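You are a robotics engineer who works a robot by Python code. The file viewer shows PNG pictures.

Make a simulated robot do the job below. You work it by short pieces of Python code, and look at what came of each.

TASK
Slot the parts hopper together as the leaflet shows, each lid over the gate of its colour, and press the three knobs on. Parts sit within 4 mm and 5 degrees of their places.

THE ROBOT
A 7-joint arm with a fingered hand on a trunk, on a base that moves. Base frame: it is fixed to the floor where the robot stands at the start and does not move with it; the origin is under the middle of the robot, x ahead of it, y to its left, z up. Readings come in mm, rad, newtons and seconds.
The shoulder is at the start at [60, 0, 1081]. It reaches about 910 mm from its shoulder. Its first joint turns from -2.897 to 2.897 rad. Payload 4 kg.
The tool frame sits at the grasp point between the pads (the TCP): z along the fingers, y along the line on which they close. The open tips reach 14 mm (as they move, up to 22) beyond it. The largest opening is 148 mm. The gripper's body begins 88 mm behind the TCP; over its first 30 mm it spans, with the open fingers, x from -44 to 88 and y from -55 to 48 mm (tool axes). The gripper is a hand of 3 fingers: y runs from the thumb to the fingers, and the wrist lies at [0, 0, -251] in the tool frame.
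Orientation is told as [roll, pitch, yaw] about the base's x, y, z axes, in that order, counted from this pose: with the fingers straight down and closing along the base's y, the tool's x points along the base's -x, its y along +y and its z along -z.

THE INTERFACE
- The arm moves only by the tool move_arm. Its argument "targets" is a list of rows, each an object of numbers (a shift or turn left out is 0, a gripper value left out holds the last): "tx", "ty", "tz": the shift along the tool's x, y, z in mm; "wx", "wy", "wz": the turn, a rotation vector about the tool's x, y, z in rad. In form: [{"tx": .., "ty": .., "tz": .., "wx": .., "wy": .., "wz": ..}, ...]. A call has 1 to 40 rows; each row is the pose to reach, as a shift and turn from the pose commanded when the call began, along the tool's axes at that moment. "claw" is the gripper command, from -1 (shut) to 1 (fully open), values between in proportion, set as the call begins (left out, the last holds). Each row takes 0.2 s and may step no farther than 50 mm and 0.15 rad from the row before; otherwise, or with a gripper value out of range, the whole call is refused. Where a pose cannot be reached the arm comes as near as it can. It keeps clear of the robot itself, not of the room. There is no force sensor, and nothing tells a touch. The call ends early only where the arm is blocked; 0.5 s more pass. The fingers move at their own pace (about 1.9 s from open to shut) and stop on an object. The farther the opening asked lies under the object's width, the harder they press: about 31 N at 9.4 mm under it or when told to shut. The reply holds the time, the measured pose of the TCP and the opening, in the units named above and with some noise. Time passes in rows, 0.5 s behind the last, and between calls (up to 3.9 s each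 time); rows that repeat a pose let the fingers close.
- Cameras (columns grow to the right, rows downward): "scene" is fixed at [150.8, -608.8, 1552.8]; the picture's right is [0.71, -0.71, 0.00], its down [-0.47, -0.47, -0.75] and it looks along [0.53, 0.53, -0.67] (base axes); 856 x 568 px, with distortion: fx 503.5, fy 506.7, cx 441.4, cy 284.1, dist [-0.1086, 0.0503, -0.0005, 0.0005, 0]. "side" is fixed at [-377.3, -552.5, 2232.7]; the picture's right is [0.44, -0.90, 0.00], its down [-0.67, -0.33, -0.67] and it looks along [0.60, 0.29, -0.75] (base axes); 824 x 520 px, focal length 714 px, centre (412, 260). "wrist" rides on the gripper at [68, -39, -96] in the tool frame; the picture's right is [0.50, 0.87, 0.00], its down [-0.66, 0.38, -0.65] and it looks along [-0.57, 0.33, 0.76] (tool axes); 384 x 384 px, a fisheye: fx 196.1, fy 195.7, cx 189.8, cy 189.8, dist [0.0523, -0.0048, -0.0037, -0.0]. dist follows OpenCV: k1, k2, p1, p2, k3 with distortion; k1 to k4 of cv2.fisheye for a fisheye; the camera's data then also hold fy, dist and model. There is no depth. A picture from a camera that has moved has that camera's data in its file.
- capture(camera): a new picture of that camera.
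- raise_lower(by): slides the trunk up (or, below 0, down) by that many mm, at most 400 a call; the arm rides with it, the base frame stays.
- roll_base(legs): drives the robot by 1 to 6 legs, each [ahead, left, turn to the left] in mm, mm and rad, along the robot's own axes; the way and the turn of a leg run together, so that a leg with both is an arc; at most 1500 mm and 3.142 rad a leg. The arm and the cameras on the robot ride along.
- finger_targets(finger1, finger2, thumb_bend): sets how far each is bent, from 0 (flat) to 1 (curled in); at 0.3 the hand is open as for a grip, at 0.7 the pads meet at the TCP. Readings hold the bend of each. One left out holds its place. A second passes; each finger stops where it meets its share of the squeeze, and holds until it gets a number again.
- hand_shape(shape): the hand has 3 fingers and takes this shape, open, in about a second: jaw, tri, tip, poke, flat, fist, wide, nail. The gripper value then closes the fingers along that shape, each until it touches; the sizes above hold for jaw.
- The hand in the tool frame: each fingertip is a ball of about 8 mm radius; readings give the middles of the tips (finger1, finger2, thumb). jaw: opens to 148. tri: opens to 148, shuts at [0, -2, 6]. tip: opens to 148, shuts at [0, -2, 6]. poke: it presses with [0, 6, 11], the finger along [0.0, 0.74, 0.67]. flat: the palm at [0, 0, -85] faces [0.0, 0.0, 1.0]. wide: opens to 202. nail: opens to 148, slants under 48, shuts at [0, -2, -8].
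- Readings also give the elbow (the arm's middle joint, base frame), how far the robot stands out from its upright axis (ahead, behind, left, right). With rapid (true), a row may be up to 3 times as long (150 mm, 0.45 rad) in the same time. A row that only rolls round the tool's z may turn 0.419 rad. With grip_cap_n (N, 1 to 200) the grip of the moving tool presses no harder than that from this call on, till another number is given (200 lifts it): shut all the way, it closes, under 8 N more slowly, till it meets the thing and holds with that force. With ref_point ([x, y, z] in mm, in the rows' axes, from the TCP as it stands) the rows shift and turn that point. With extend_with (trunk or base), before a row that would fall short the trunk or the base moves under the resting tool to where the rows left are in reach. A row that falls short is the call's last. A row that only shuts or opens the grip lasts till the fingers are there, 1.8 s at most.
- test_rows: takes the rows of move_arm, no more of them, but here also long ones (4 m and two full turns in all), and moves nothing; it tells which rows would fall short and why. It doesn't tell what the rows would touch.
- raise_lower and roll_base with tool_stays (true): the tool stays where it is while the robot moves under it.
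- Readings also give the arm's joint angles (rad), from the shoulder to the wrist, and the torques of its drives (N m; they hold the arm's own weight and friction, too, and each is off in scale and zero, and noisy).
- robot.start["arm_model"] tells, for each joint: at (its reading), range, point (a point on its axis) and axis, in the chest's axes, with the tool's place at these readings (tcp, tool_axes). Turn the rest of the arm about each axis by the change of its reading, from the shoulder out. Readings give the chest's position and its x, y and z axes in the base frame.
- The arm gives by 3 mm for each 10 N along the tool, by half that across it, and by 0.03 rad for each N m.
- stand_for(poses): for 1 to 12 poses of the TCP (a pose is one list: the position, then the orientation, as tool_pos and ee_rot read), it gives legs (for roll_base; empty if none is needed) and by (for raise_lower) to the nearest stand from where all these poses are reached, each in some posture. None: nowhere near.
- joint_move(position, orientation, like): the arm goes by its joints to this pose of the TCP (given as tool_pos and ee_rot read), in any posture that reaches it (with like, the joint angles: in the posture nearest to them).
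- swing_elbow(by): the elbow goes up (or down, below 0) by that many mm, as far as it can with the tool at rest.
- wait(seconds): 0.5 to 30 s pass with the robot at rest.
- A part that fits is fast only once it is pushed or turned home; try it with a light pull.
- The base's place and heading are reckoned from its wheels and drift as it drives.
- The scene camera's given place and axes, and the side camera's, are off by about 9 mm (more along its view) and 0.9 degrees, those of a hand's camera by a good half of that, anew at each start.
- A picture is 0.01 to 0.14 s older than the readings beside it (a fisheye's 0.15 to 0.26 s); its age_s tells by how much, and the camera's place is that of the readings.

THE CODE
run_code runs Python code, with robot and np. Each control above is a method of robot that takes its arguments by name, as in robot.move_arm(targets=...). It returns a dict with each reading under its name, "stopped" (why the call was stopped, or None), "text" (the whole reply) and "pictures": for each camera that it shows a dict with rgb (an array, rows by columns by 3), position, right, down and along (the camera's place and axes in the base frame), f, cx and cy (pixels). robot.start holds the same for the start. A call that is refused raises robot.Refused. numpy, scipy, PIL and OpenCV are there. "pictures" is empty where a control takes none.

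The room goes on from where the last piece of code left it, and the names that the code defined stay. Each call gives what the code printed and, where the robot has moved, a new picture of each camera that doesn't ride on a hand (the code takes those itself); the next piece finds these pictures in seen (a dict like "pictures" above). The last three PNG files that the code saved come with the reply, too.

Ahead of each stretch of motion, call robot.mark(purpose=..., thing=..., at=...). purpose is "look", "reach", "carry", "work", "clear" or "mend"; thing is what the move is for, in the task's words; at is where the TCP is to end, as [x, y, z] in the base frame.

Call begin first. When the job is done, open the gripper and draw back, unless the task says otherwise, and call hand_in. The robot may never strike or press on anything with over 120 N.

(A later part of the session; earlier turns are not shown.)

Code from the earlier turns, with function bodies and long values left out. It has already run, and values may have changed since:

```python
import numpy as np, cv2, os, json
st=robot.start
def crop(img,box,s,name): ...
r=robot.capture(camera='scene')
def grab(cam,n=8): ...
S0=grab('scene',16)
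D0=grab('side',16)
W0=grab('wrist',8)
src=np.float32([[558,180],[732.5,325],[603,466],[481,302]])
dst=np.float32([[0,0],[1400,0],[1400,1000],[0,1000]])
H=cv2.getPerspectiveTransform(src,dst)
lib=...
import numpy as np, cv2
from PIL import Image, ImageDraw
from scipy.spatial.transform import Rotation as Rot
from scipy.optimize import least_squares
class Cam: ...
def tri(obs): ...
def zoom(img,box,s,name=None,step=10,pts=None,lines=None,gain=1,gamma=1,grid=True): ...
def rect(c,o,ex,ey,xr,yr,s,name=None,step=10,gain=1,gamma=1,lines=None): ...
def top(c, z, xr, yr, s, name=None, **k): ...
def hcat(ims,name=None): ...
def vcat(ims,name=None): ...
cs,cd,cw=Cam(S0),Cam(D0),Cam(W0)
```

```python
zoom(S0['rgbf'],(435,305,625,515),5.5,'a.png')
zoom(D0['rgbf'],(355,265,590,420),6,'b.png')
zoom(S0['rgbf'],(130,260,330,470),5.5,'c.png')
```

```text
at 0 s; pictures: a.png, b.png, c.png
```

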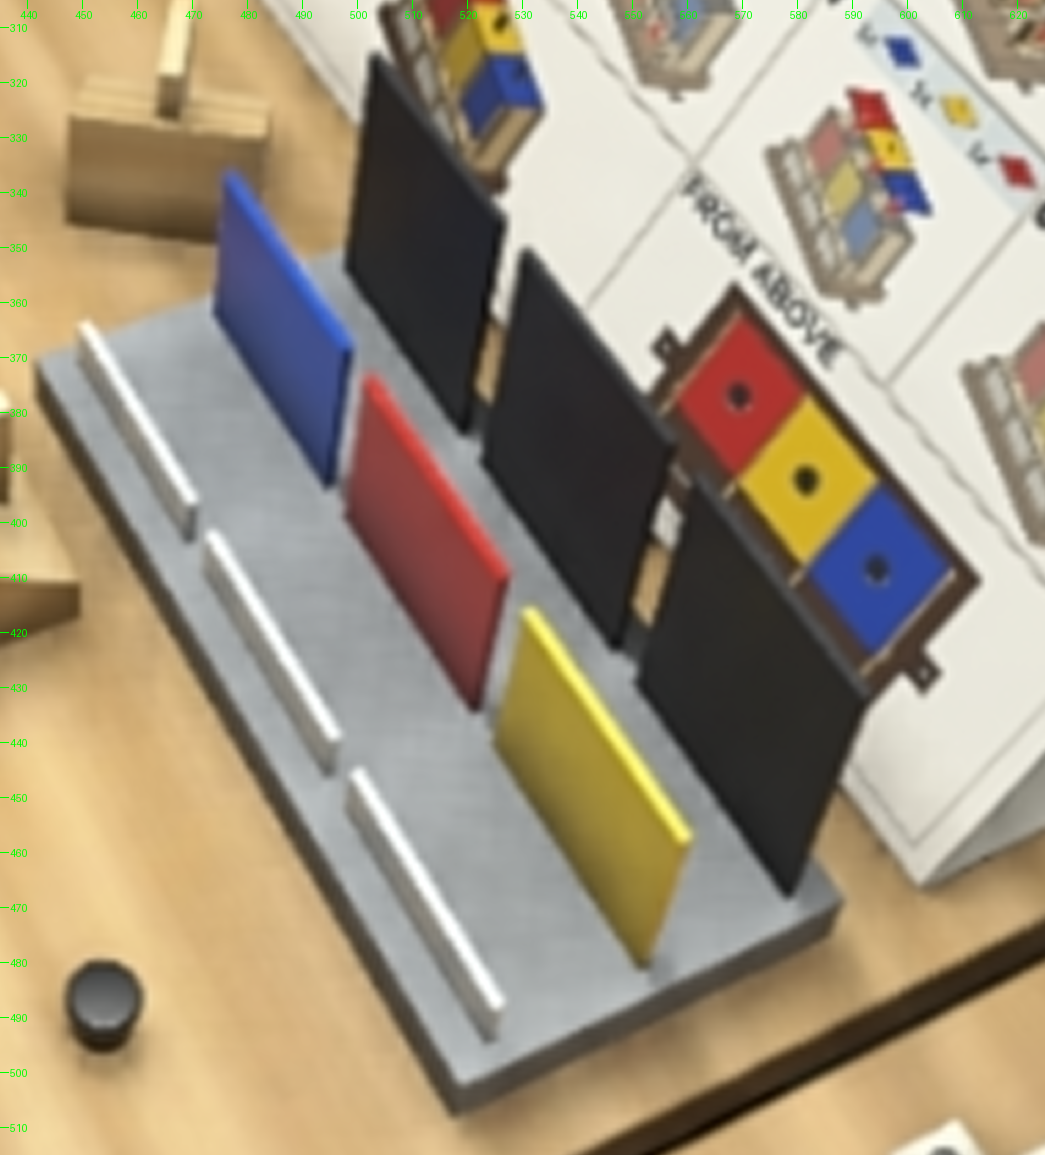

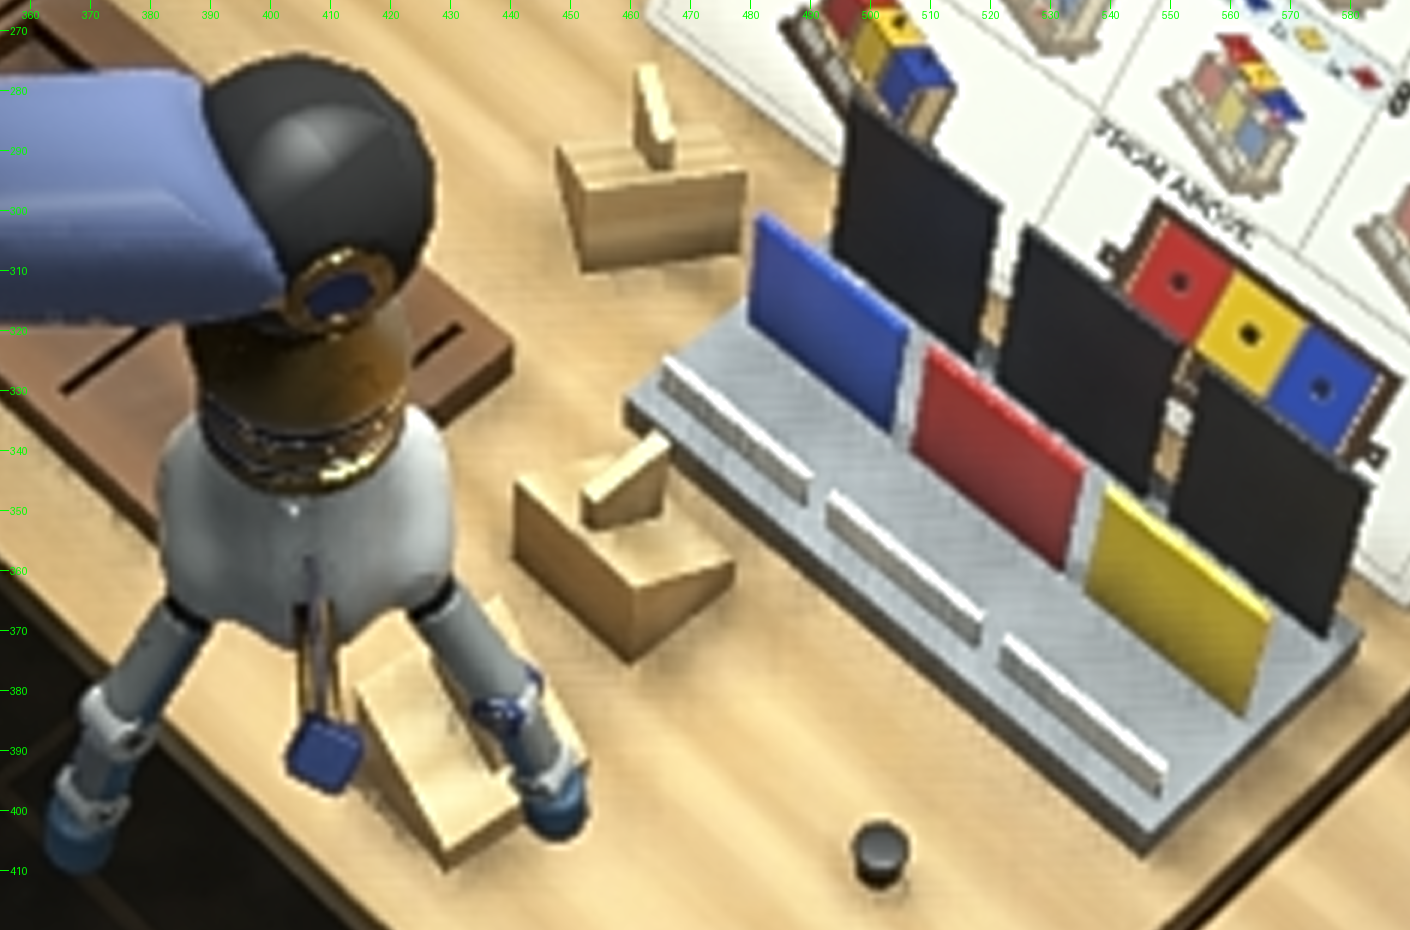

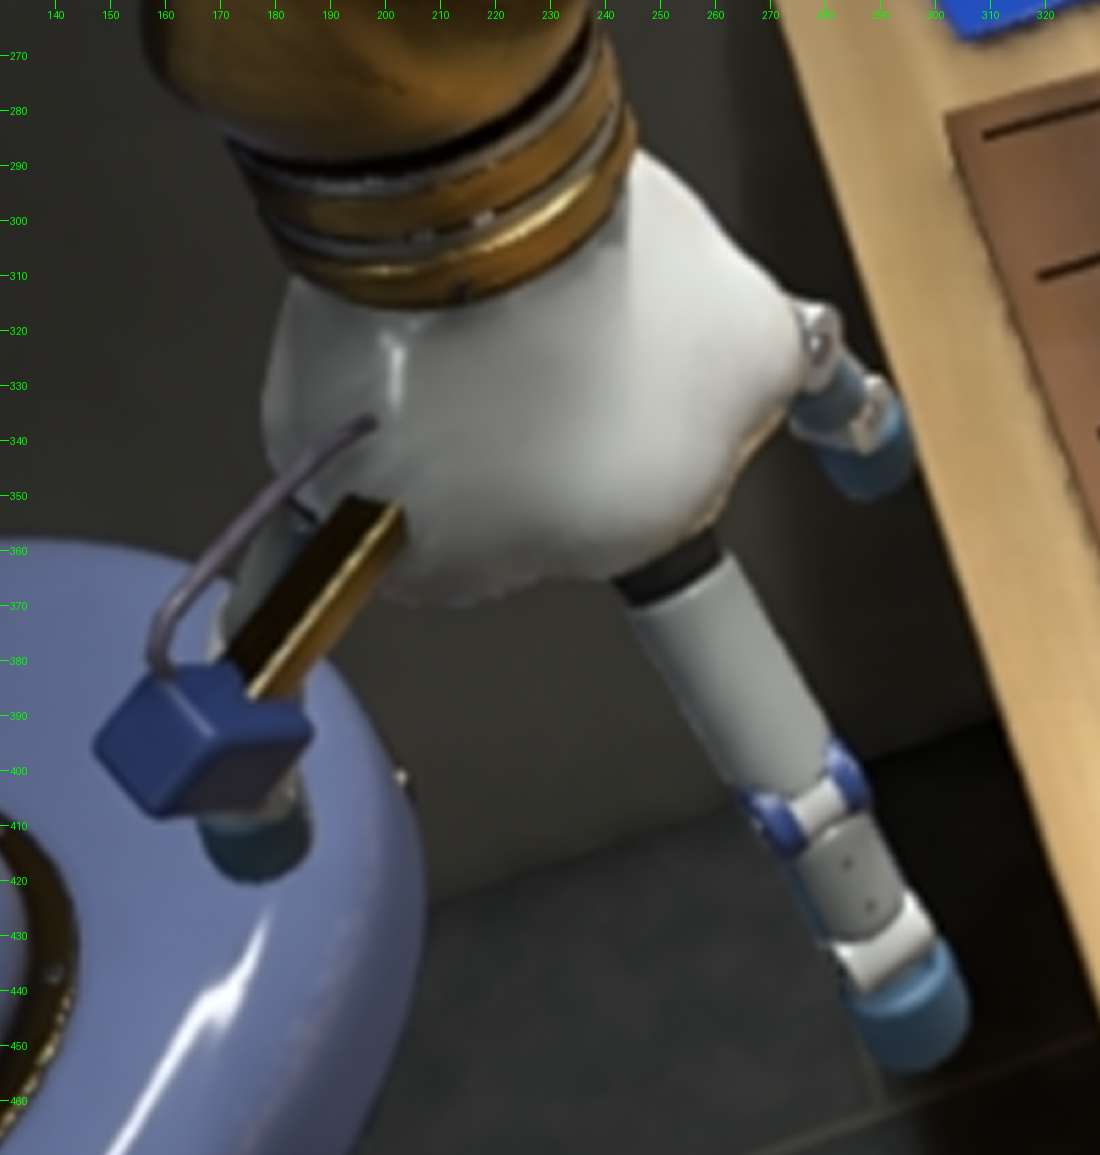

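```python
def Z(box,s): return lambda u,v:(box[0]+u/s,box[1]+v/s)
sa=Z((285,225),7); sb=Z((335,290),5.5); wc=Z((110,120),6.3); sr=Z((435,305),5.5); db=Z((355,265),6); sh=Z((130,260),5.5); sw=Z((335,145),11); dw=Z((295,140),11); d3=Z((220,120),3); w25=Z((0,0),2.5)
F={
'bFL':dict(s=sa(117,390),w=wc(909,748)),
'bBL':dict(s=sa(609,256),w=wc(661,859),d=d3(425,408)),
'bBR':dict(s=sa(971,900),w=wc(281,592),d=db(513,345)),
'bFR':dict(s=sa(386,1099),w=wc(572,408)),
'bBRb':dict(s=sa(969,955),w=wc(287,556),d=db(512,374)),
'bFRb':dict(s=sa(396,1150),w=wc(574,381)),
'screw':dict(s=sa(705,1077),w=wc(404,463)),
's1f':dict(s=sa(166,418),w=wc(879,747)),'s1b':dict(s=sa(597,298),w=wc(661,841),d=d3(431,427)),
's2f':dict(s=sa(235,598),w=wc(798,670)),
's3f':dict(s=sa(314,799),w=wc(702,577)),'s3b':dict(s=sa(788,651),w=wc(457,700)),
's4f':dict(s=sa(403,1023),w=wc(584,463),d=db(63,391)),'s4b':dict(s=sa(901,858),w=wc(333,608),d=db(460,327)),
'bl1':dict(s=sa(48,151),w=wc(994,838),d=d3(184,413)),'bl2':dict(s=sa(266,73),w=wc(888,893),d=d3(249,361)),
'bl3':dict(s=sa(369,210),w=wc(808,849),d=d3(321,409)),'bl4':dict(s=sa(139,291),w=wc(919,790),d=d3(259,462)),
'k1':dict(s=sa(461,120),w=wc(770,893),d=dw(411,1110)),
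'k2':dict(s=(479.7,203.3),w=wc(379,1047),d=d3(611,162)),
'k3':dict(s=sb(654,1080),w=w25(233,345),d=db(881,848)),
'rA1':dict(s=sb(115,909),w=wc(345,115),d=db(447,851)),'rA2':dict(s=sb(343,848),w=wc(195,207)),'rA3':dict(s=sb(66,670),w=wc(438,292),d=db(357,690)),'rA1b':dict(s=sb(122,940),w=wc(352,97),d=db(447,871)),
'rB1':dict(s=sb(378,487),w=wc(266,494),d=db(516,476)),'rB2':dict(s=sb(456,655),w=wc(135,388),d=db(634,588)),'rB2b':dict(s=sb(464,759),w=wc(166,302),d=db(629,664)),'rB3':dict(s=sb(630,665),d=db(734,561)),
'rC1':dict(s=sb(619,196),w=wc(228,725),d=db(582,188)),'rC2':dict(s=sb(815,218),w=wc(82,720),d=db(745,170)),'rC1b':dict(s=sb(616,303),w=wc(235,628),d=db(583,272)),
'pFR':dict(s=sr(459,1085),d=db(1143,831)),'pBR':dict(s=sr(843,901),d=db(1364,632)),'pFL':dict(s=sr(35,361),d=db(623,400)),'pFRb':dict(s=sr(455,1117),d=db(1142,858)),
'gy1':dict(s=sr(528,608),d=db(1107,484)),'gy2':dict(s=sr(686,840),d=db(1269,616)),'gy2b':dict(s=sr(643,968),d=db(1243,717)),
'gr1':dict(s=sr(370,373),d=db(931,345)),'gr2':dict(s=sr(505,578),d=db(1083,468)),
'gb1':dict(s=sr(229,171),d=db(760,213)),'gb2':dict(s=sr(349,348),d=db(905,329)),
'kb2a':dict(s=sr(526,249),d=db(1026,226)),'kb1b':dict(s=sr(503,215),d=db(1001,206)),
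'wFR':dict(s=sw(312,1046),d=dw(521,1062),w=wc(722,910)),'wBR':dict(s=sw(977,870),d=dw(1003,749)),'wFL':dict(s=sw(86,658),d=dw(82,704)),'wFRb':dict(s=sw(318,1107),d=dw(525,1103),w=wc(723,890)),
'w4t1':dict(s=sw(475,441),d=dw(598,535)),'w4t2':dict(s=sw(889,353),d=dw(898,360)),'w1t1':dict(s=sw(285,167),d=dw(257,268)),'w1t2':dict(s=sw(672,97),d=dw(557,108)),
'tFL':dict(s=(259,219),d=d3(27,352)),'tBL':dict(s=(478.5,169),d=d3(551,39)),
'lTL':dict(s=(558,180),d=d3(870,141)),'lTR':dict(s=(732.5,325),d=d3(1305,423)),'lBR':dict(s=sr(921,888),d=d3(1112,740)),'lBL':dict(s=sb(801,63),d=d3(729,443)),
'yb':dict(s=(630,527),d=d3(1200,833),w=w25(15,370)),
}
def toolR(e): return Rot.from_euler('xyz',e).as_matrix()@np.diag([-1.,1,-1])
Rt=toolR(st['ee_rot']); Pt=np.array(st['tool_pos'])
tips=np.array(st['fingertips'])
print('cam in tool',(cw.C-Pt)@Rt, (Rt.T@cw.R).T)
tipsW=tips@Rt.T+Pt
for c in (cs,cd,cw): print(c.proj(tipsW))
TIP=[('s',0,sh(254,828)),('s',1,sh(867,455)),('s',2,sh(908,1012)),('d',0,db(77,840)),('d',2,db(555,808)),('w',0,w25(778,313)),('w',1,w25(481,617)),('w',2,w25(188,311))]
names=list(F); base=dict(s=cs,d=cd,w=cw)
def pert(c,v):
    q=c.copy(); q.C=c.C+v[:3]; q.R=Rot.from_rotvec(v[3:]).as_matrix()@c.R; return q
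P0=np.array([tri([(base[k],uv) for k,uv in F[n].items()])[0] for n in names])
ix={n:i for i,n in enumerate(names)}
onT=['bBRb','bFRb','rA1b','rB2b','rC1b','pFRb','wFRb','tFL','tBL']
same=[['bFL','bBL','bBR','bFR','s1f','s1b','s2f','s3f','s3b','s4f','s4b'],['k1','k2','k3'],['pFR','pBR','pFL'],['wFR','wBR','wFL'],['gy1','gy2','gr1','gr2','gb1','gb2'],['bl1','bl2','bl3','bl4'],['lTL','lTR'],['lBL','lBR'],['w4t1','w4t2','w1t1','w1t2'],['rA3','rB1','rB2','rC1','rC2']]
def res(x,ret=False):
    cams={k:pert(base[k],x[6*i:6*i+6]) for i,k in enumerate('sdw')}
    zt=x[18]; P=x[19:].reshape(-1,3); r=[]
    for k in 'sdw':
        ns=[n for n in names if k in F[n]]
        e=cams[k].proj(P[[ix[n] for n in ns]])-np.array([F[n][k] for n in ns])
        if ret: print(k,np.std(e),[(n,ee) for n,ee in zip(ns,e) if np.abs(ee).max()>0.9])
        r+=list(e.ravel()/0.5)
    for k,i,uv in TIP:
        e=cams[k].proj(tipsW[i])-uv; r+=list(e/(1.5 if k!='d' else 1))
        if ret: print(k,i,e)
    for n in onT: r.append((P[ix[n],2]-zt)/1)
    for g in same:
        z=P[[ix[n] for n in g],2]; r+=list((z-z.mean())/0.7)
    for i,(a,b) in enumerate([(6,0.01),(6,0.01),(3.5,0.006)]): r+=list(x[6*i:6*i+3]/a)+list(x[6*i+3:6*i+6]/b)
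    if ret: return cams,zt,P
    return np.array(r)
x0=np.r_[np.zeros(18),830,P0.ravel()]
sol=least_squares(res,x0,loss='soft_l1',x_scale='jac')
cams,zt,P=res(sol.x,True)
print(zt); print(np.round(sol.x[:18].reshape(3,6)*[1,1,1,1000,1000,1000],1))
cov=np.linalg.inv(sol.jac.T@sol.jac); print('sd zt',cov[18,18]**.5, np.sqrt(np.diag(cov))[19:22])
for n in names: print(n,P[ix[n]])
```

```text
cam in tool [ 65.66 -38.37 -97.  ] [[ 0.5   0.87  0.  ]
 [-0.65  0.38 -0.65]
 [-0.57  0.33  0.76]]
[[194.46 408.2 ]
 [299.59 341.51]
 [308.11 439.54]]
[[366.33 409.94]
 [401.53 351.23]
 [444.27 405.2 ]]
[[308.97 120.15]
 [190.27 244.36]
 [ 72.17 120.3 ]]
s 0.20096623436161526 []
d 3.09639731855705 [('s4f', array([23.06, 21.43]))]
w 0.3329440242145448 [('rC1', array([-1.11, -0.77]))]
s 0 [1.12 0.34]
s 1 [-0.91 -0.04]
s 2 [-1.06 -0.49]
d 0 [ 1.13 -0.54]
d 2 [-0.65  0.05]
w 0 [-0.46 -0.43]
w 1 [-0.2 -0. ]
w 2 [ 0.15 -0.13]
796.3543698596183
[[  7.6   4.1 -10.2  -6.2 -12.3  -7.5]
 [ -0.5  -1.   -1.9   0.5   7.1   1.9]
 [ -1.   -2.6  -0.4  -2.8   3.1  -0.3]]
sd zt 3.0120278221557544 [3.19 3.85 3.05]
bFL [537.37 184.89 819.58]
bBL [689.36 128.1  819.63]
bBR [ 583.88 -151.46  819.56]
bFR [431.52 -95.09 819.61]
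bBRb [ 584.39 -150.73  796.43]
bFRb [432.76 -92.77 796.32]
screw [ 505.57 -131.61  796.91]
s1f [541.39 164.31 819.63]
s1b [672.68 113.67 819.71]
s2f [510.82  83.08 819.66]
s3f [480.5    2.5  819.65]
s3b [611.98 -47.23 819.64]
s4f [451.06 -76.38 819.5 ]
s4b [ 581.28 -127.51  819.63]
bl1 [596.94 321.82 808.11]
bl2 [676.82 304.48 808.24]
bl3 [655.82 215.73 808.19]
bl4 [576.77 233.49 808.32]
k1 [707.11 229.52 811.39]
k2 [1060.24  124.84  811.49]
k3 [ 437.79 -369.54  811.3 ]
rA1 [ 363.09 -225.32  815.44]
rA2 [ 424.37 -255.38  811.85]
rA3 [ 390.51 -174.    851.07]
rA1b [ 364.24 -224.53  796.47]
rB1 [ 502.91 -187.6   851.05]
rB2 [ 477.37 -249.44  851.05]
rB2b [ 478.23 -250.19  796.22]
rB3 [ 530.77 -270.75  812.42]
rC1 [ 646.53 -151.89  850.93]
rC2 [ 685.47 -208.46  851.03]
rC1b [ 645.73 -154.09  796.44]
pFR [ 486.32 -456.34  813.24]
pBR [ 606.49 -502.63  813.31]
pFL [ 582.43 -200.15  813.3 ]
pFRb [ 485.8  -458.05  796.28]
gy1 [ 575.6  -399.21  886.77]
gy2 [ 547.18 -472.8   886.75]
gy2b [ 547.44 -473.36  816.82]
gr1 [ 608.06 -315.14  886.83]
gr2 [ 578.89 -388.5   886.77]
gb1 [ 639.15 -230.71  886.82]
gb2 [ 611.   -304.05  886.75]
kb2a [ 651.48 -334.38  923.16]
kb1b [ 654.67 -322.72  926.19]
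wFR [731.78 211.76 814.09]
wBR [882.06 156.71 814.13]
wFL [791.87 376.28 813.91]
wFRb [733.08 213.4  796.54]
w4t1 [790.44 213.35 941.19]
w4t2 [877.73 178.49 941.22]
w1t1 [837.66 337.47 941.22]
w1t2 [923.46 301.02 941.22]
tFL [606.34 500.99 796.27]
tBL [1222.41  271.85  796.23]
lTL [ 919.17 -176.1  1064.44]
lTR [ 771.51 -568.44 1064.58]
lBR [ 626.99 -516.74  811.01]
lBL [ 775.31 -127.16  810.98]
yb [ 554.83 -598.96  840.88]
at 0 s; pictures: none, as the robot has not moved
```

```python
cs1,cd1,cw1=cams['s'],cams['d'],cams['w']
def circ(c,r,z,n=100):
    a=np.linspace(0,2*np.pi,n); return np.c_[c[0]+r*np.cos(a),c[1]+r*np.sin(a),np.full(n,z)]
def vis(c,L):
    ok=((L-c.C)@c.R)[:,2]>0.55*np.linalg.norm(L-c.C,axis=1) if c.model!='fisheye' else ((L-c.C)@c.R)[:,2]>0
    return c.proj(L[ok])
Ls=[(circ((0,0),200,850),(255,0,0)),(circ((0,0),200,750),(255,255,0)),(circ((0,0),334,200),(0,255,0)),(circ((0,0),334,0),(0,255,255))]
zoom(S0['rgbf'],(0,250,450,568),2.6,'a.png',step=50,gamma=0.6,lines=[(vis(cs1,L),c) for L,c in Ls])
zoom(D0['rgbf'],(0,150,560,520),2.4,'b.png',step=50,gamma=0.6,lines=[(vis(cd1,L),c) for L,c in Ls])
zoom(W0['rgbf'],(0,0,384,384),3,'c.png',step=50,gamma=0.6,lines=[(vis(cw1,L),c) for L,c in Ls])
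```

```text
at 0 s; pictures: a.png, b.png, c.png
```

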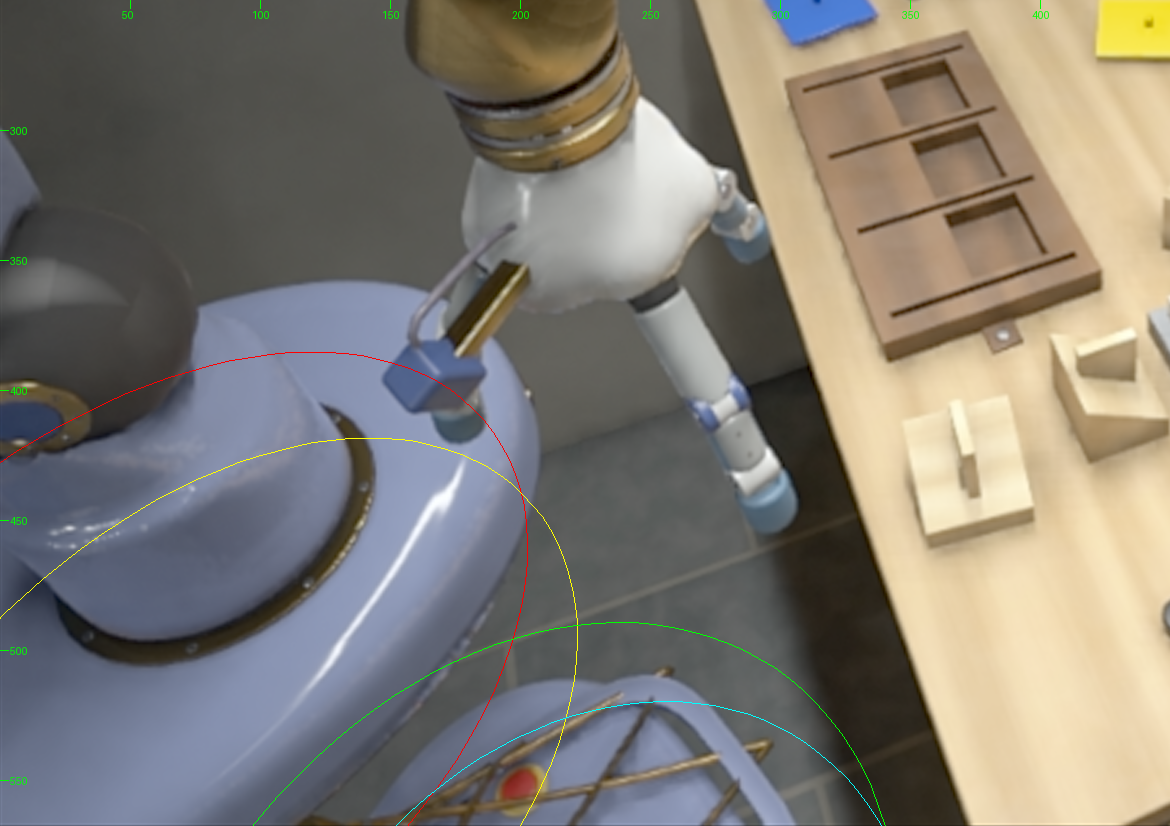

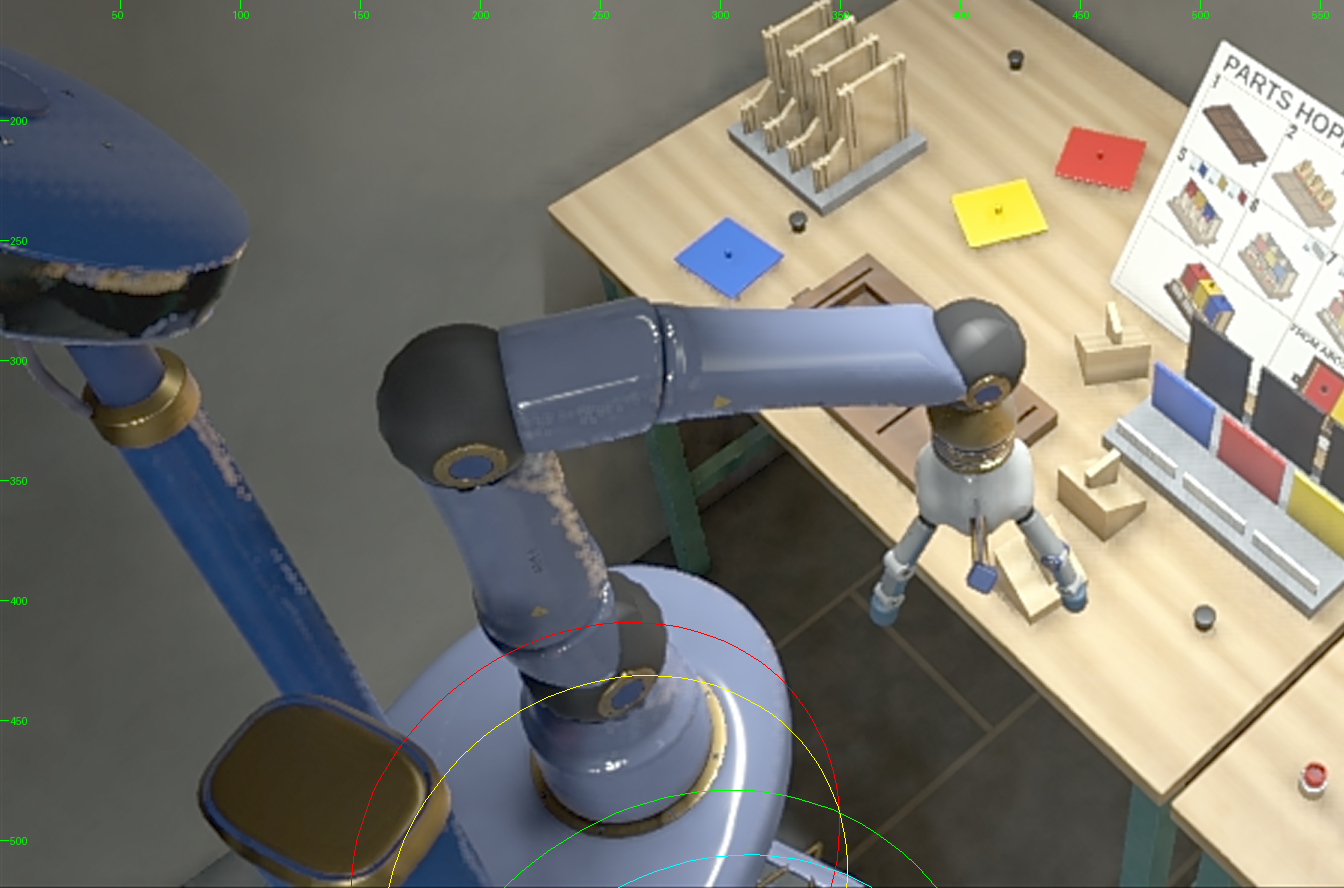

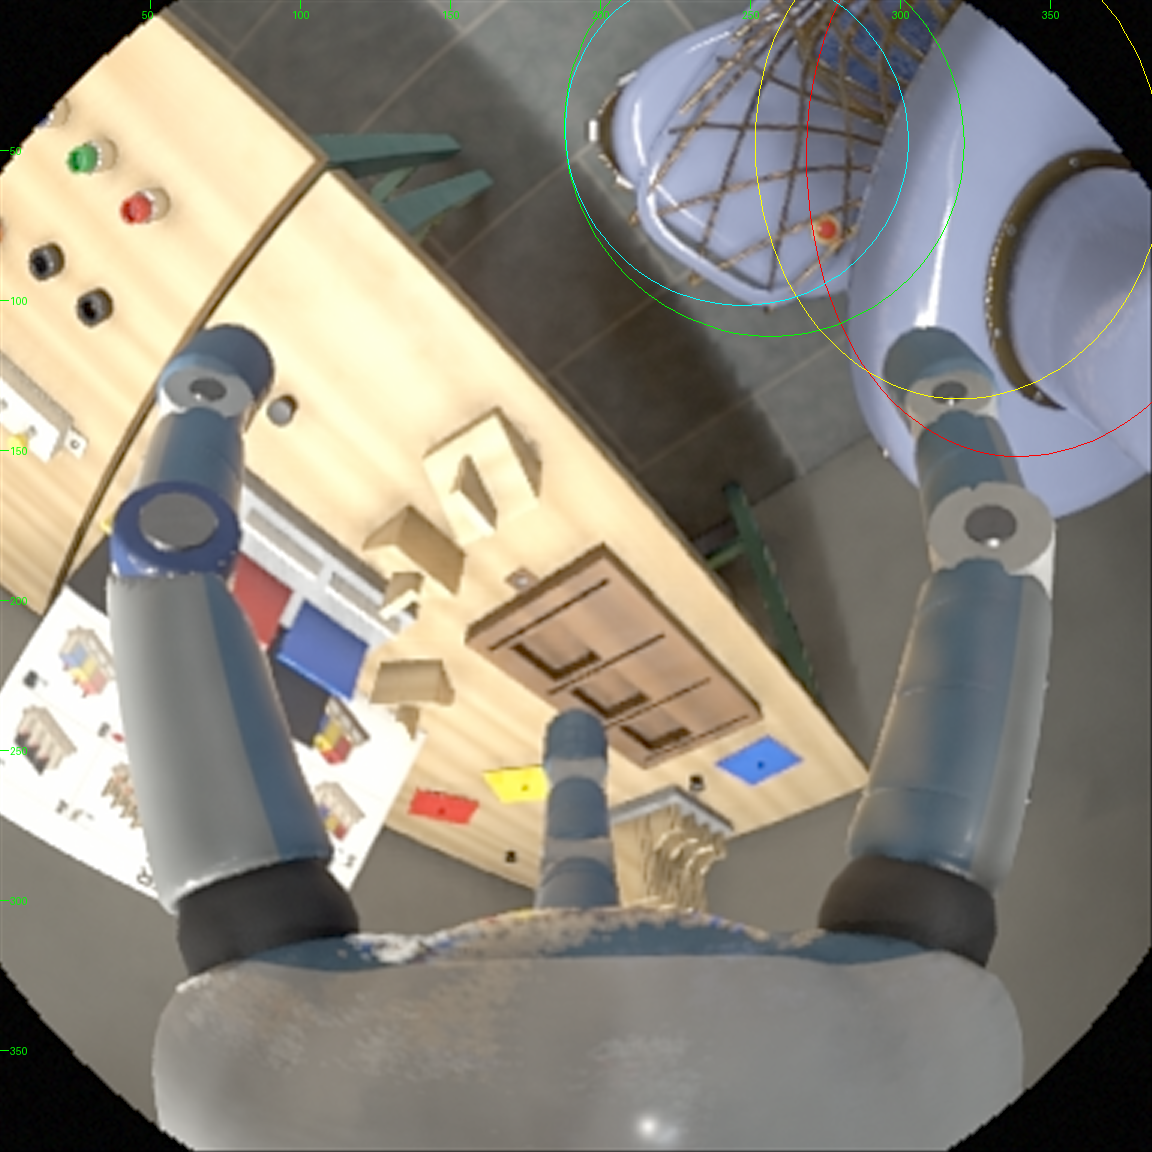

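```python
za=Z((0,250),2.6); zc=Z((0,0),3); zb=Z((0,150),2.4)
print('chest screw',*tri([(cs1,za(528,394)),(cw1,zc(885,453))]))
print('estop',*tri([(cs1,za(520,784)),(cw1,zc(826,229))]))
print('basket bar',*tri([(cs1,za(771,745)),(cw1,zc(693,282))]))
print('basket bar',*tri([(cs1,za(670,671)),(cw1,zc(766,309))]))
print('leg foot L',cd1.onz(zb(692,570),0),cw1.onz(zc(733,485),0))
print('leg foot R',cw1.onz(zc(490,180),0),cw1.onz(zc(457,147),0))
print('wall floor', cs1.onz(za(545,455),0),cs1.onz(za(800,367),0), cw1.onz(zc(800,470),0),cw1.onz(zc(860,435),0))
for z in (820,860,900):
    print(z,'scene',cs1.onz(np.array([za(*p) for p in [(350,281),(450,295),(500,340),(540,440),(520,540),(470,630),(380,720),(250,820)]]),z)[:,:2].round().tolist())
    print(z,'wrist',cw1.onz(np.array([zc(*p) for p in [(945,0),(890,120),(855,230),(852,350),(880,440),(1060,517),(1150,475)]]),z)[:,:2].round().tolist())
    print(z,'side',cd1.onz(np.array([zb(*p) for p in [(390,710),(470,632),(650,566),(750,610),(790,720),(775,830),(755,885)]]),z)[:,:2].round().tolist())
th=np.radians(-20.7); U=np.array([np.cos(th),np.sin(th),0]); V=np.array([-np.sin(th),np.cos(th),0]); ZZ=np.array([0,0,1.])
def uv(P): P=np.asarray(P); return np.stack([P@U,P@V,P[...,2]],-1)
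print('edge',uv(cs1.onz(np.array([(259,219),(296.5,340),(336,468),(373,566.)]),796.4)))
print('lids',uv(cs1.onz(np.array([(314,251),(442,260.5),(500.7,249.)]),808)))
am=st['arm_model']; AP=np.array(am['point']); AX=np.array(am['axis']); AX/=np.linalg.norm(AX,axis=1)[:,None]; AT=np.array(am['at']); RNG=np.array(am['range'])
def fk(q,all_=False):
    R=np.eye(3); t=np.zeros(3); pts=[]
    for i in range(7):
        pts.append(R@AP[i]+t)
        Ri=Rot.from_rotvec(AX[i]*(q[i]-AT[i])).as_matrix(); t=R@(AP[i]-Ri@AP[i])+t; R=R@Ri
    P=R@np.array(am['tcp'])+t; Rr=R@np.array(am['tool_axes']).T
    return (P,Rr,np.array(pts)) if all_ else (P,Rr)
for q4 in (0.035,0.3,0.5,0.8,2.2,2.4,2.565):
    q=AT.copy(); q[3]=q4; p=fk(q,True)[2]; print(q4,np.linalg.norm(p[5]-p[1]))
```

```text
chest screw [228.92   3.67 859.73] [array([ 0.1, -0.3]), array([-0. , -0.3])]
estop [ 76.36 119.12 270.69] [array([ 0.3, -0.1]), array([ 0.1, -0.1])]
basket bar [273.69  13.54 211.41] [array([-0.1,  0.1]), array([-0. ,  0.1])]
basket bar [238.61 129.55 248.63] [array([ 0., -0.]), array([ 0., -0.])]
leg foot L [636.09 452.91   0.  ] [634.85 446.9    0.  ]
leg foot R [ 317.57 -363.5     0.  ] [ 288.87 -447.33    0.  ]
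wall floor [287.14 657.26   0.  ] [628.29 535.16   0.  ] [510.92 563.85   0.  ] [352.79 627.12   0.  ]
820 scene [[181.0, 224.0], [230.0, 159.0], [239.0, 95.0], [222.0, -1.0], [179.0, -59.0], [130.0, -92.0], [70.0, -107.0], [-1.0, -111.0]]
820 wrist [[-29.0, -141.0], [60.0, -123.0], [129.0, -98.0], [192.0, -45.0], [229.0, 25.0], [169.0, 254.0], [67.0, 317.0]]
820 side [[22.0, 247.0], [117.0, 231.0], [250.0, 121.0], [251.0, 11.0], [172.0, -79.0], [79.0, -119.0], [31.0, -129.0]]
860 scene [[180.0, 178.0], [226.0, 117.0], [235.0, 56.0], [218.0, -34.0], [178.0, -89.0], [132.0, -121.0], [75.0, -135.0], [8.0, -139.0]]
860 wrist [[-6.0, -155.0], [74.0, -139.0], [135.0, -116.0], [191.0, -69.0], [224.0, -7.0], [171.0, 197.0], [80.0, 253.0]]
860 side [[11.0, 224.0], [103.0, 209.0], [232.0, 102.0], [233.0, -5.0], [156.0, -92.0], [66.0, -132.0], [20.0, -141.0]]
900 scene [[179.0, 132.0], [222.0, 74.0], [230.0, 17.0], [215.0, -68.0], [177.0, -119.0], [133.0, -149.0], [80.0, -162.0], [17.0, -166.0]]
900 wrist [[18.0, -169.0], [87.0, -155.0], [141.0, -135.0], [190.0, -94.0], [219.0, -39.0], [172.0, 140.0], [93.0, 189.0]]
900 side [[-0.0, 201.0], [89.0, 187.0], [214.0, 83.0], [215.0, -21.0], [141.0, -106.0], [53.0, -144.0], [8.0, -153.0]]
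edge [[ 390.76  683.25  796.4 ]
 [ 389.05  218.27  796.4 ]
 [ 384.34  -80.15  796.4 ]
 [ 388.76 -245.61  796.4 ]]
lids [[489.97 472.1  808.  ]
 [754.17 315.71 808.  ]
 [901.57 298.66 808.  ]]
0.035 661.2445968257607
0.3 663.5674810237658
0.5 657.6155220138065
0.8 636.4091845218504
2.2 364.6471924872491
2.4 307.46056728356285
2.565 257.9624748717357
at 0 s; pictures: none, as the robot has not moved
```

```python
import pickle
LOG=[]; PICS={}
def rd(r):
    global last
    last={k:v for k,v in r.items() if k not in('pictures',)}; LOG.append(last); return last
def show(r=None):
    r=r or last
    print('t',r['clock'],'pos',r['tool_pos'],'rot',r['ee_rot'],'w',r['grip_width'],'stopped',r['stopped']); print(' tips',r['fingertips'],'bend',r['bend']); print(' q',r['joint angles'],'tq',r['joint torques'],'chest',r['chest position'],'base',r['robot x, y, heading'])
rd(st)
robot.mark(purpose='reach',thing='ramp',at=[364,-70,1159])
rd(robot.raise_lower(by=70)); show()
r=robot.roll_base(legs=[[166,266,-0.361]]); rd(r); print(r['text'])
W1=grab('wrist',6); S1=grab('scene',8); D1=grab('side',8)
print({k:v for k,v in W1.items() if k not in('rgb','rgbf','rd')})
print(S1['position'],D1['position'])
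zoom(W1['rgbf'],(0,0,384,384),3,'a.png',step=50)
```

```text
t 1.4 pos [250.6, -226.8, 1158.9] rot [0.0, 0.0, -0.001] w 148.0 stopped None
 tips [[71.7, 40.7, 6.8], [-70.8, 41.0, 6.2], [0.1, -82.3, 6.9]] bend [0.3, 0.3, 0.3]
 q [0.428, -0.178, -0.389, 2.093, -0.072, 1.216, -2.358] tq [0.27, -4.66, 0.77, -6.28, -0.1, 0.03, 0.02] chest [0.1, 1.2, 1149.8] base [0.5, -0.8, -0.004]
clock: 3.7
tool_pos: [363.1, -80.0, 1159.9]
ee_rot: [0.0, 0.001, -0.373]
grip_width: 148.0
shape: jaw
bend: [0.3, 0.3, 0.3]
fingertips: [[71.7, 40.7, 6.8], [-70.8, 41.0, 6.2], [0.1, -82.3, 6.9]]
joint angles: [0.428, -0.18, -0.389, 2.091, -0.072, 1.216, -2.358]
joint torques: [0.02, -4.02, 0.55, -6.13, -0.1, -0.04, 0.02]
elbow: [242.4, 208.9, 1490.5]
trunk travel left (down, up): [-586.0, 4.0]
robot x, y, heading: [209.7, 223.4, -0.37]
stands out: [334.0, 351.0, 321.0, 327.0]
chest position: [211.8, 223.9, 1150.3]
chest axes: [[0.9313, -0.3642, -0.0002], [0.3642, 0.9313, -0.0003], [0.0002, 0.0002, 1.0]]
{'position': array([ 285.8,  -91.1, 1255.2]), 'right': array([-0.15,  0.99, -0.  ]), 'down': array([0.75, 0.12, 0.65]), 'along': array([ 0.65,  0.1 , -0.76]), 'f': 196.1, 'cx': 189.8, 'cy': 189.8, 'fy': 195.7, 'dist': array([ 0.05, -0.  , -0.  , -0.  ]), 'model': 'fisheye', 'age_s': 0.199}
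[ 150.8 -608.8 1552.8] [-377.3 -552.5 2232.7]
at 4 s; pictures: scene, side, a.png
```

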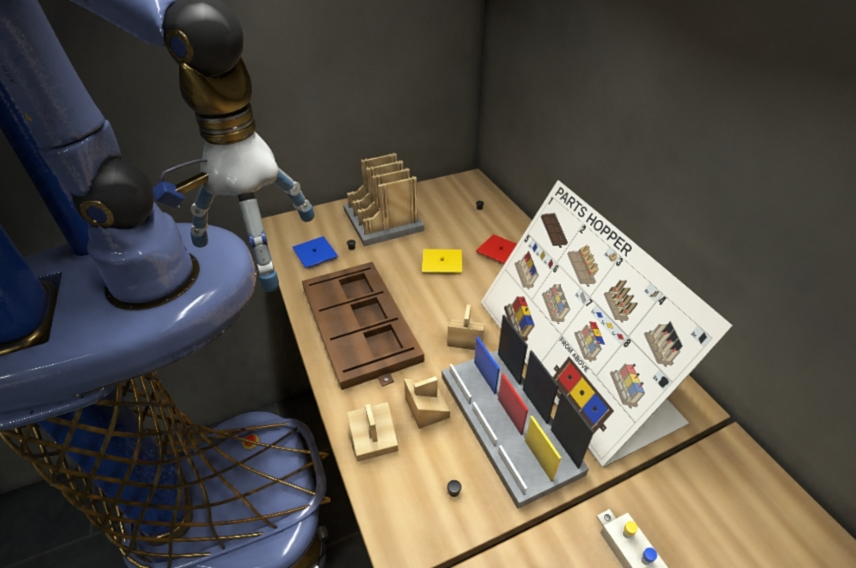

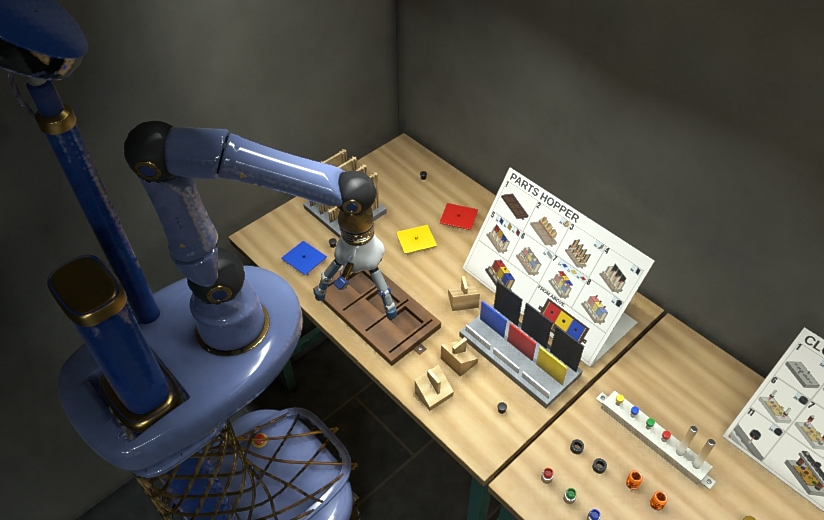

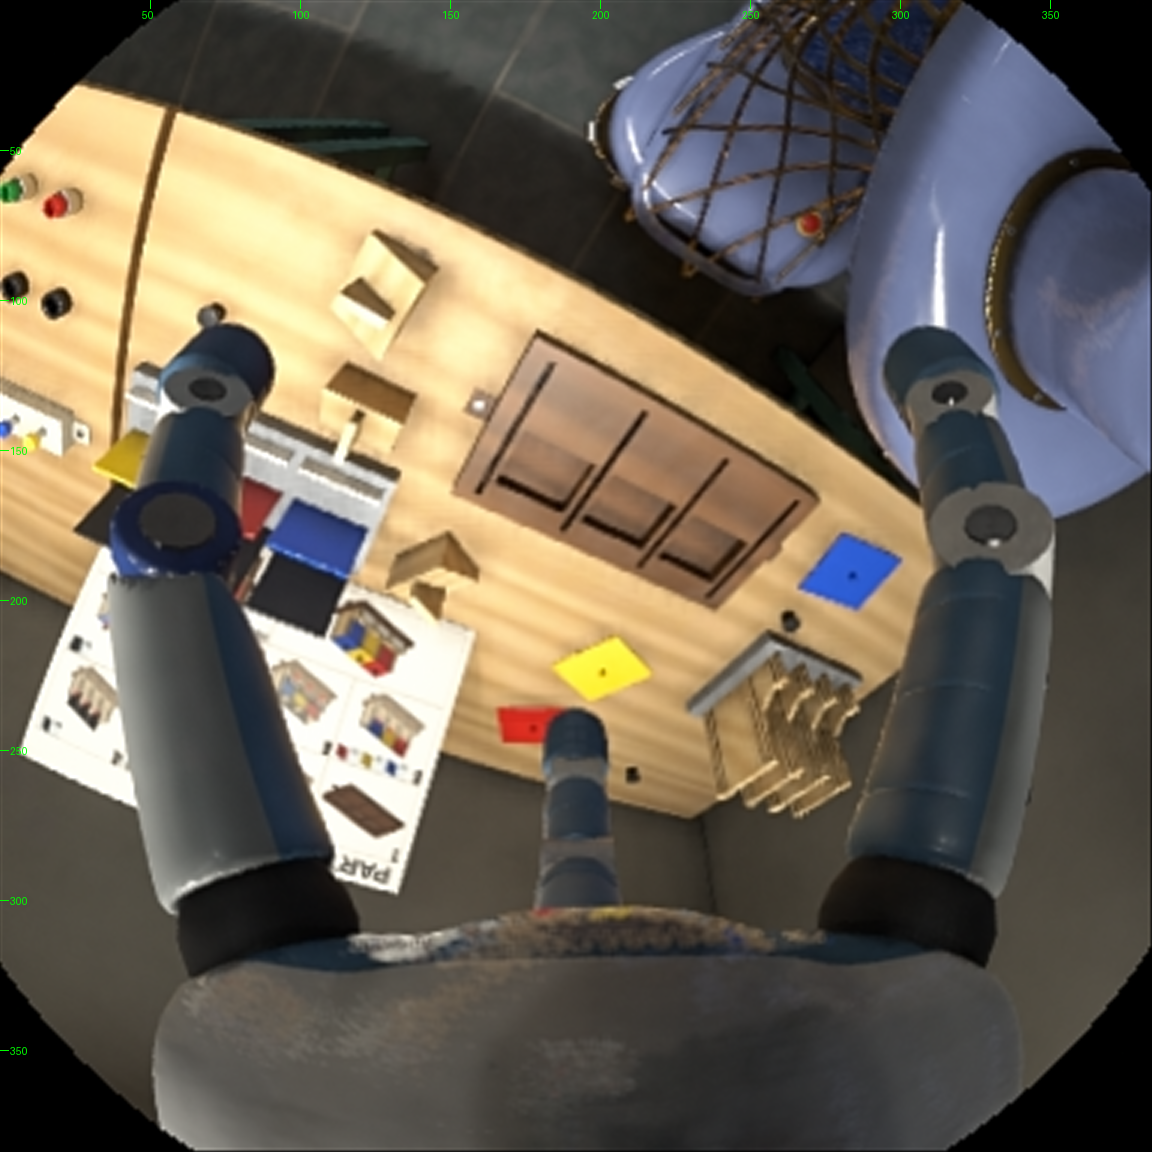

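```python
np.set_printoptions(precision=4,suppress=True,linewidth=160)
for i in range(4):
    p=robot.capture(camera='wrist')['pictures']['wrist']; print(p['position'],p['right'],p['along'],p['age_s'])
for W,r_ in ((W0,st),(W1,last)):
    c=Cam(W); R=toolR(r_['ee_rot']); print((c.C-r_['tool_pos'])@R, (R.T@c.R).T.ravel())
import time
import scipy; print(scipy.__version__, os.cpu_count())
try:
    import numba; print('numba')
except Exception as e: print(e)
```

```text
[ 285.8  -91.1 1255.2] [-0.1516  0.9884 -0.0012] [ 0.6461  0.0982 -0.7569] 0.199
[ 285.8  -91.1 1255.2] [-0.1516  0.9884 -0.0012] [ 0.6461  0.0982 -0.7569] 0.199
[ 285.8  -91.1 1255.2] [-0.1516  0.9884 -0.0012] [ 0.6461  0.0982 -0.7569] 0.199
[ 285.8  -91.1 1255.2] [-0.1516  0.9884 -0.0012] [ 0.6461  0.0982 -0.7569] 0.199
[ 65.6617 -38.3657 -97.    ] [ 0.5011  0.8654  0.0014 -0.6535  0.3794 -0.6549 -0.5673  0.3273  0.7557]
[ 68.035  -38.5057 -95.232 ] [ 0.5014  0.8652  0.0017 -0.6539  0.3802 -0.6542 -0.5667  0.3269  0.7563]
1.16.1 2
No module named 'numba'
at 4 s; pictures: none, as the robot has not moved
```

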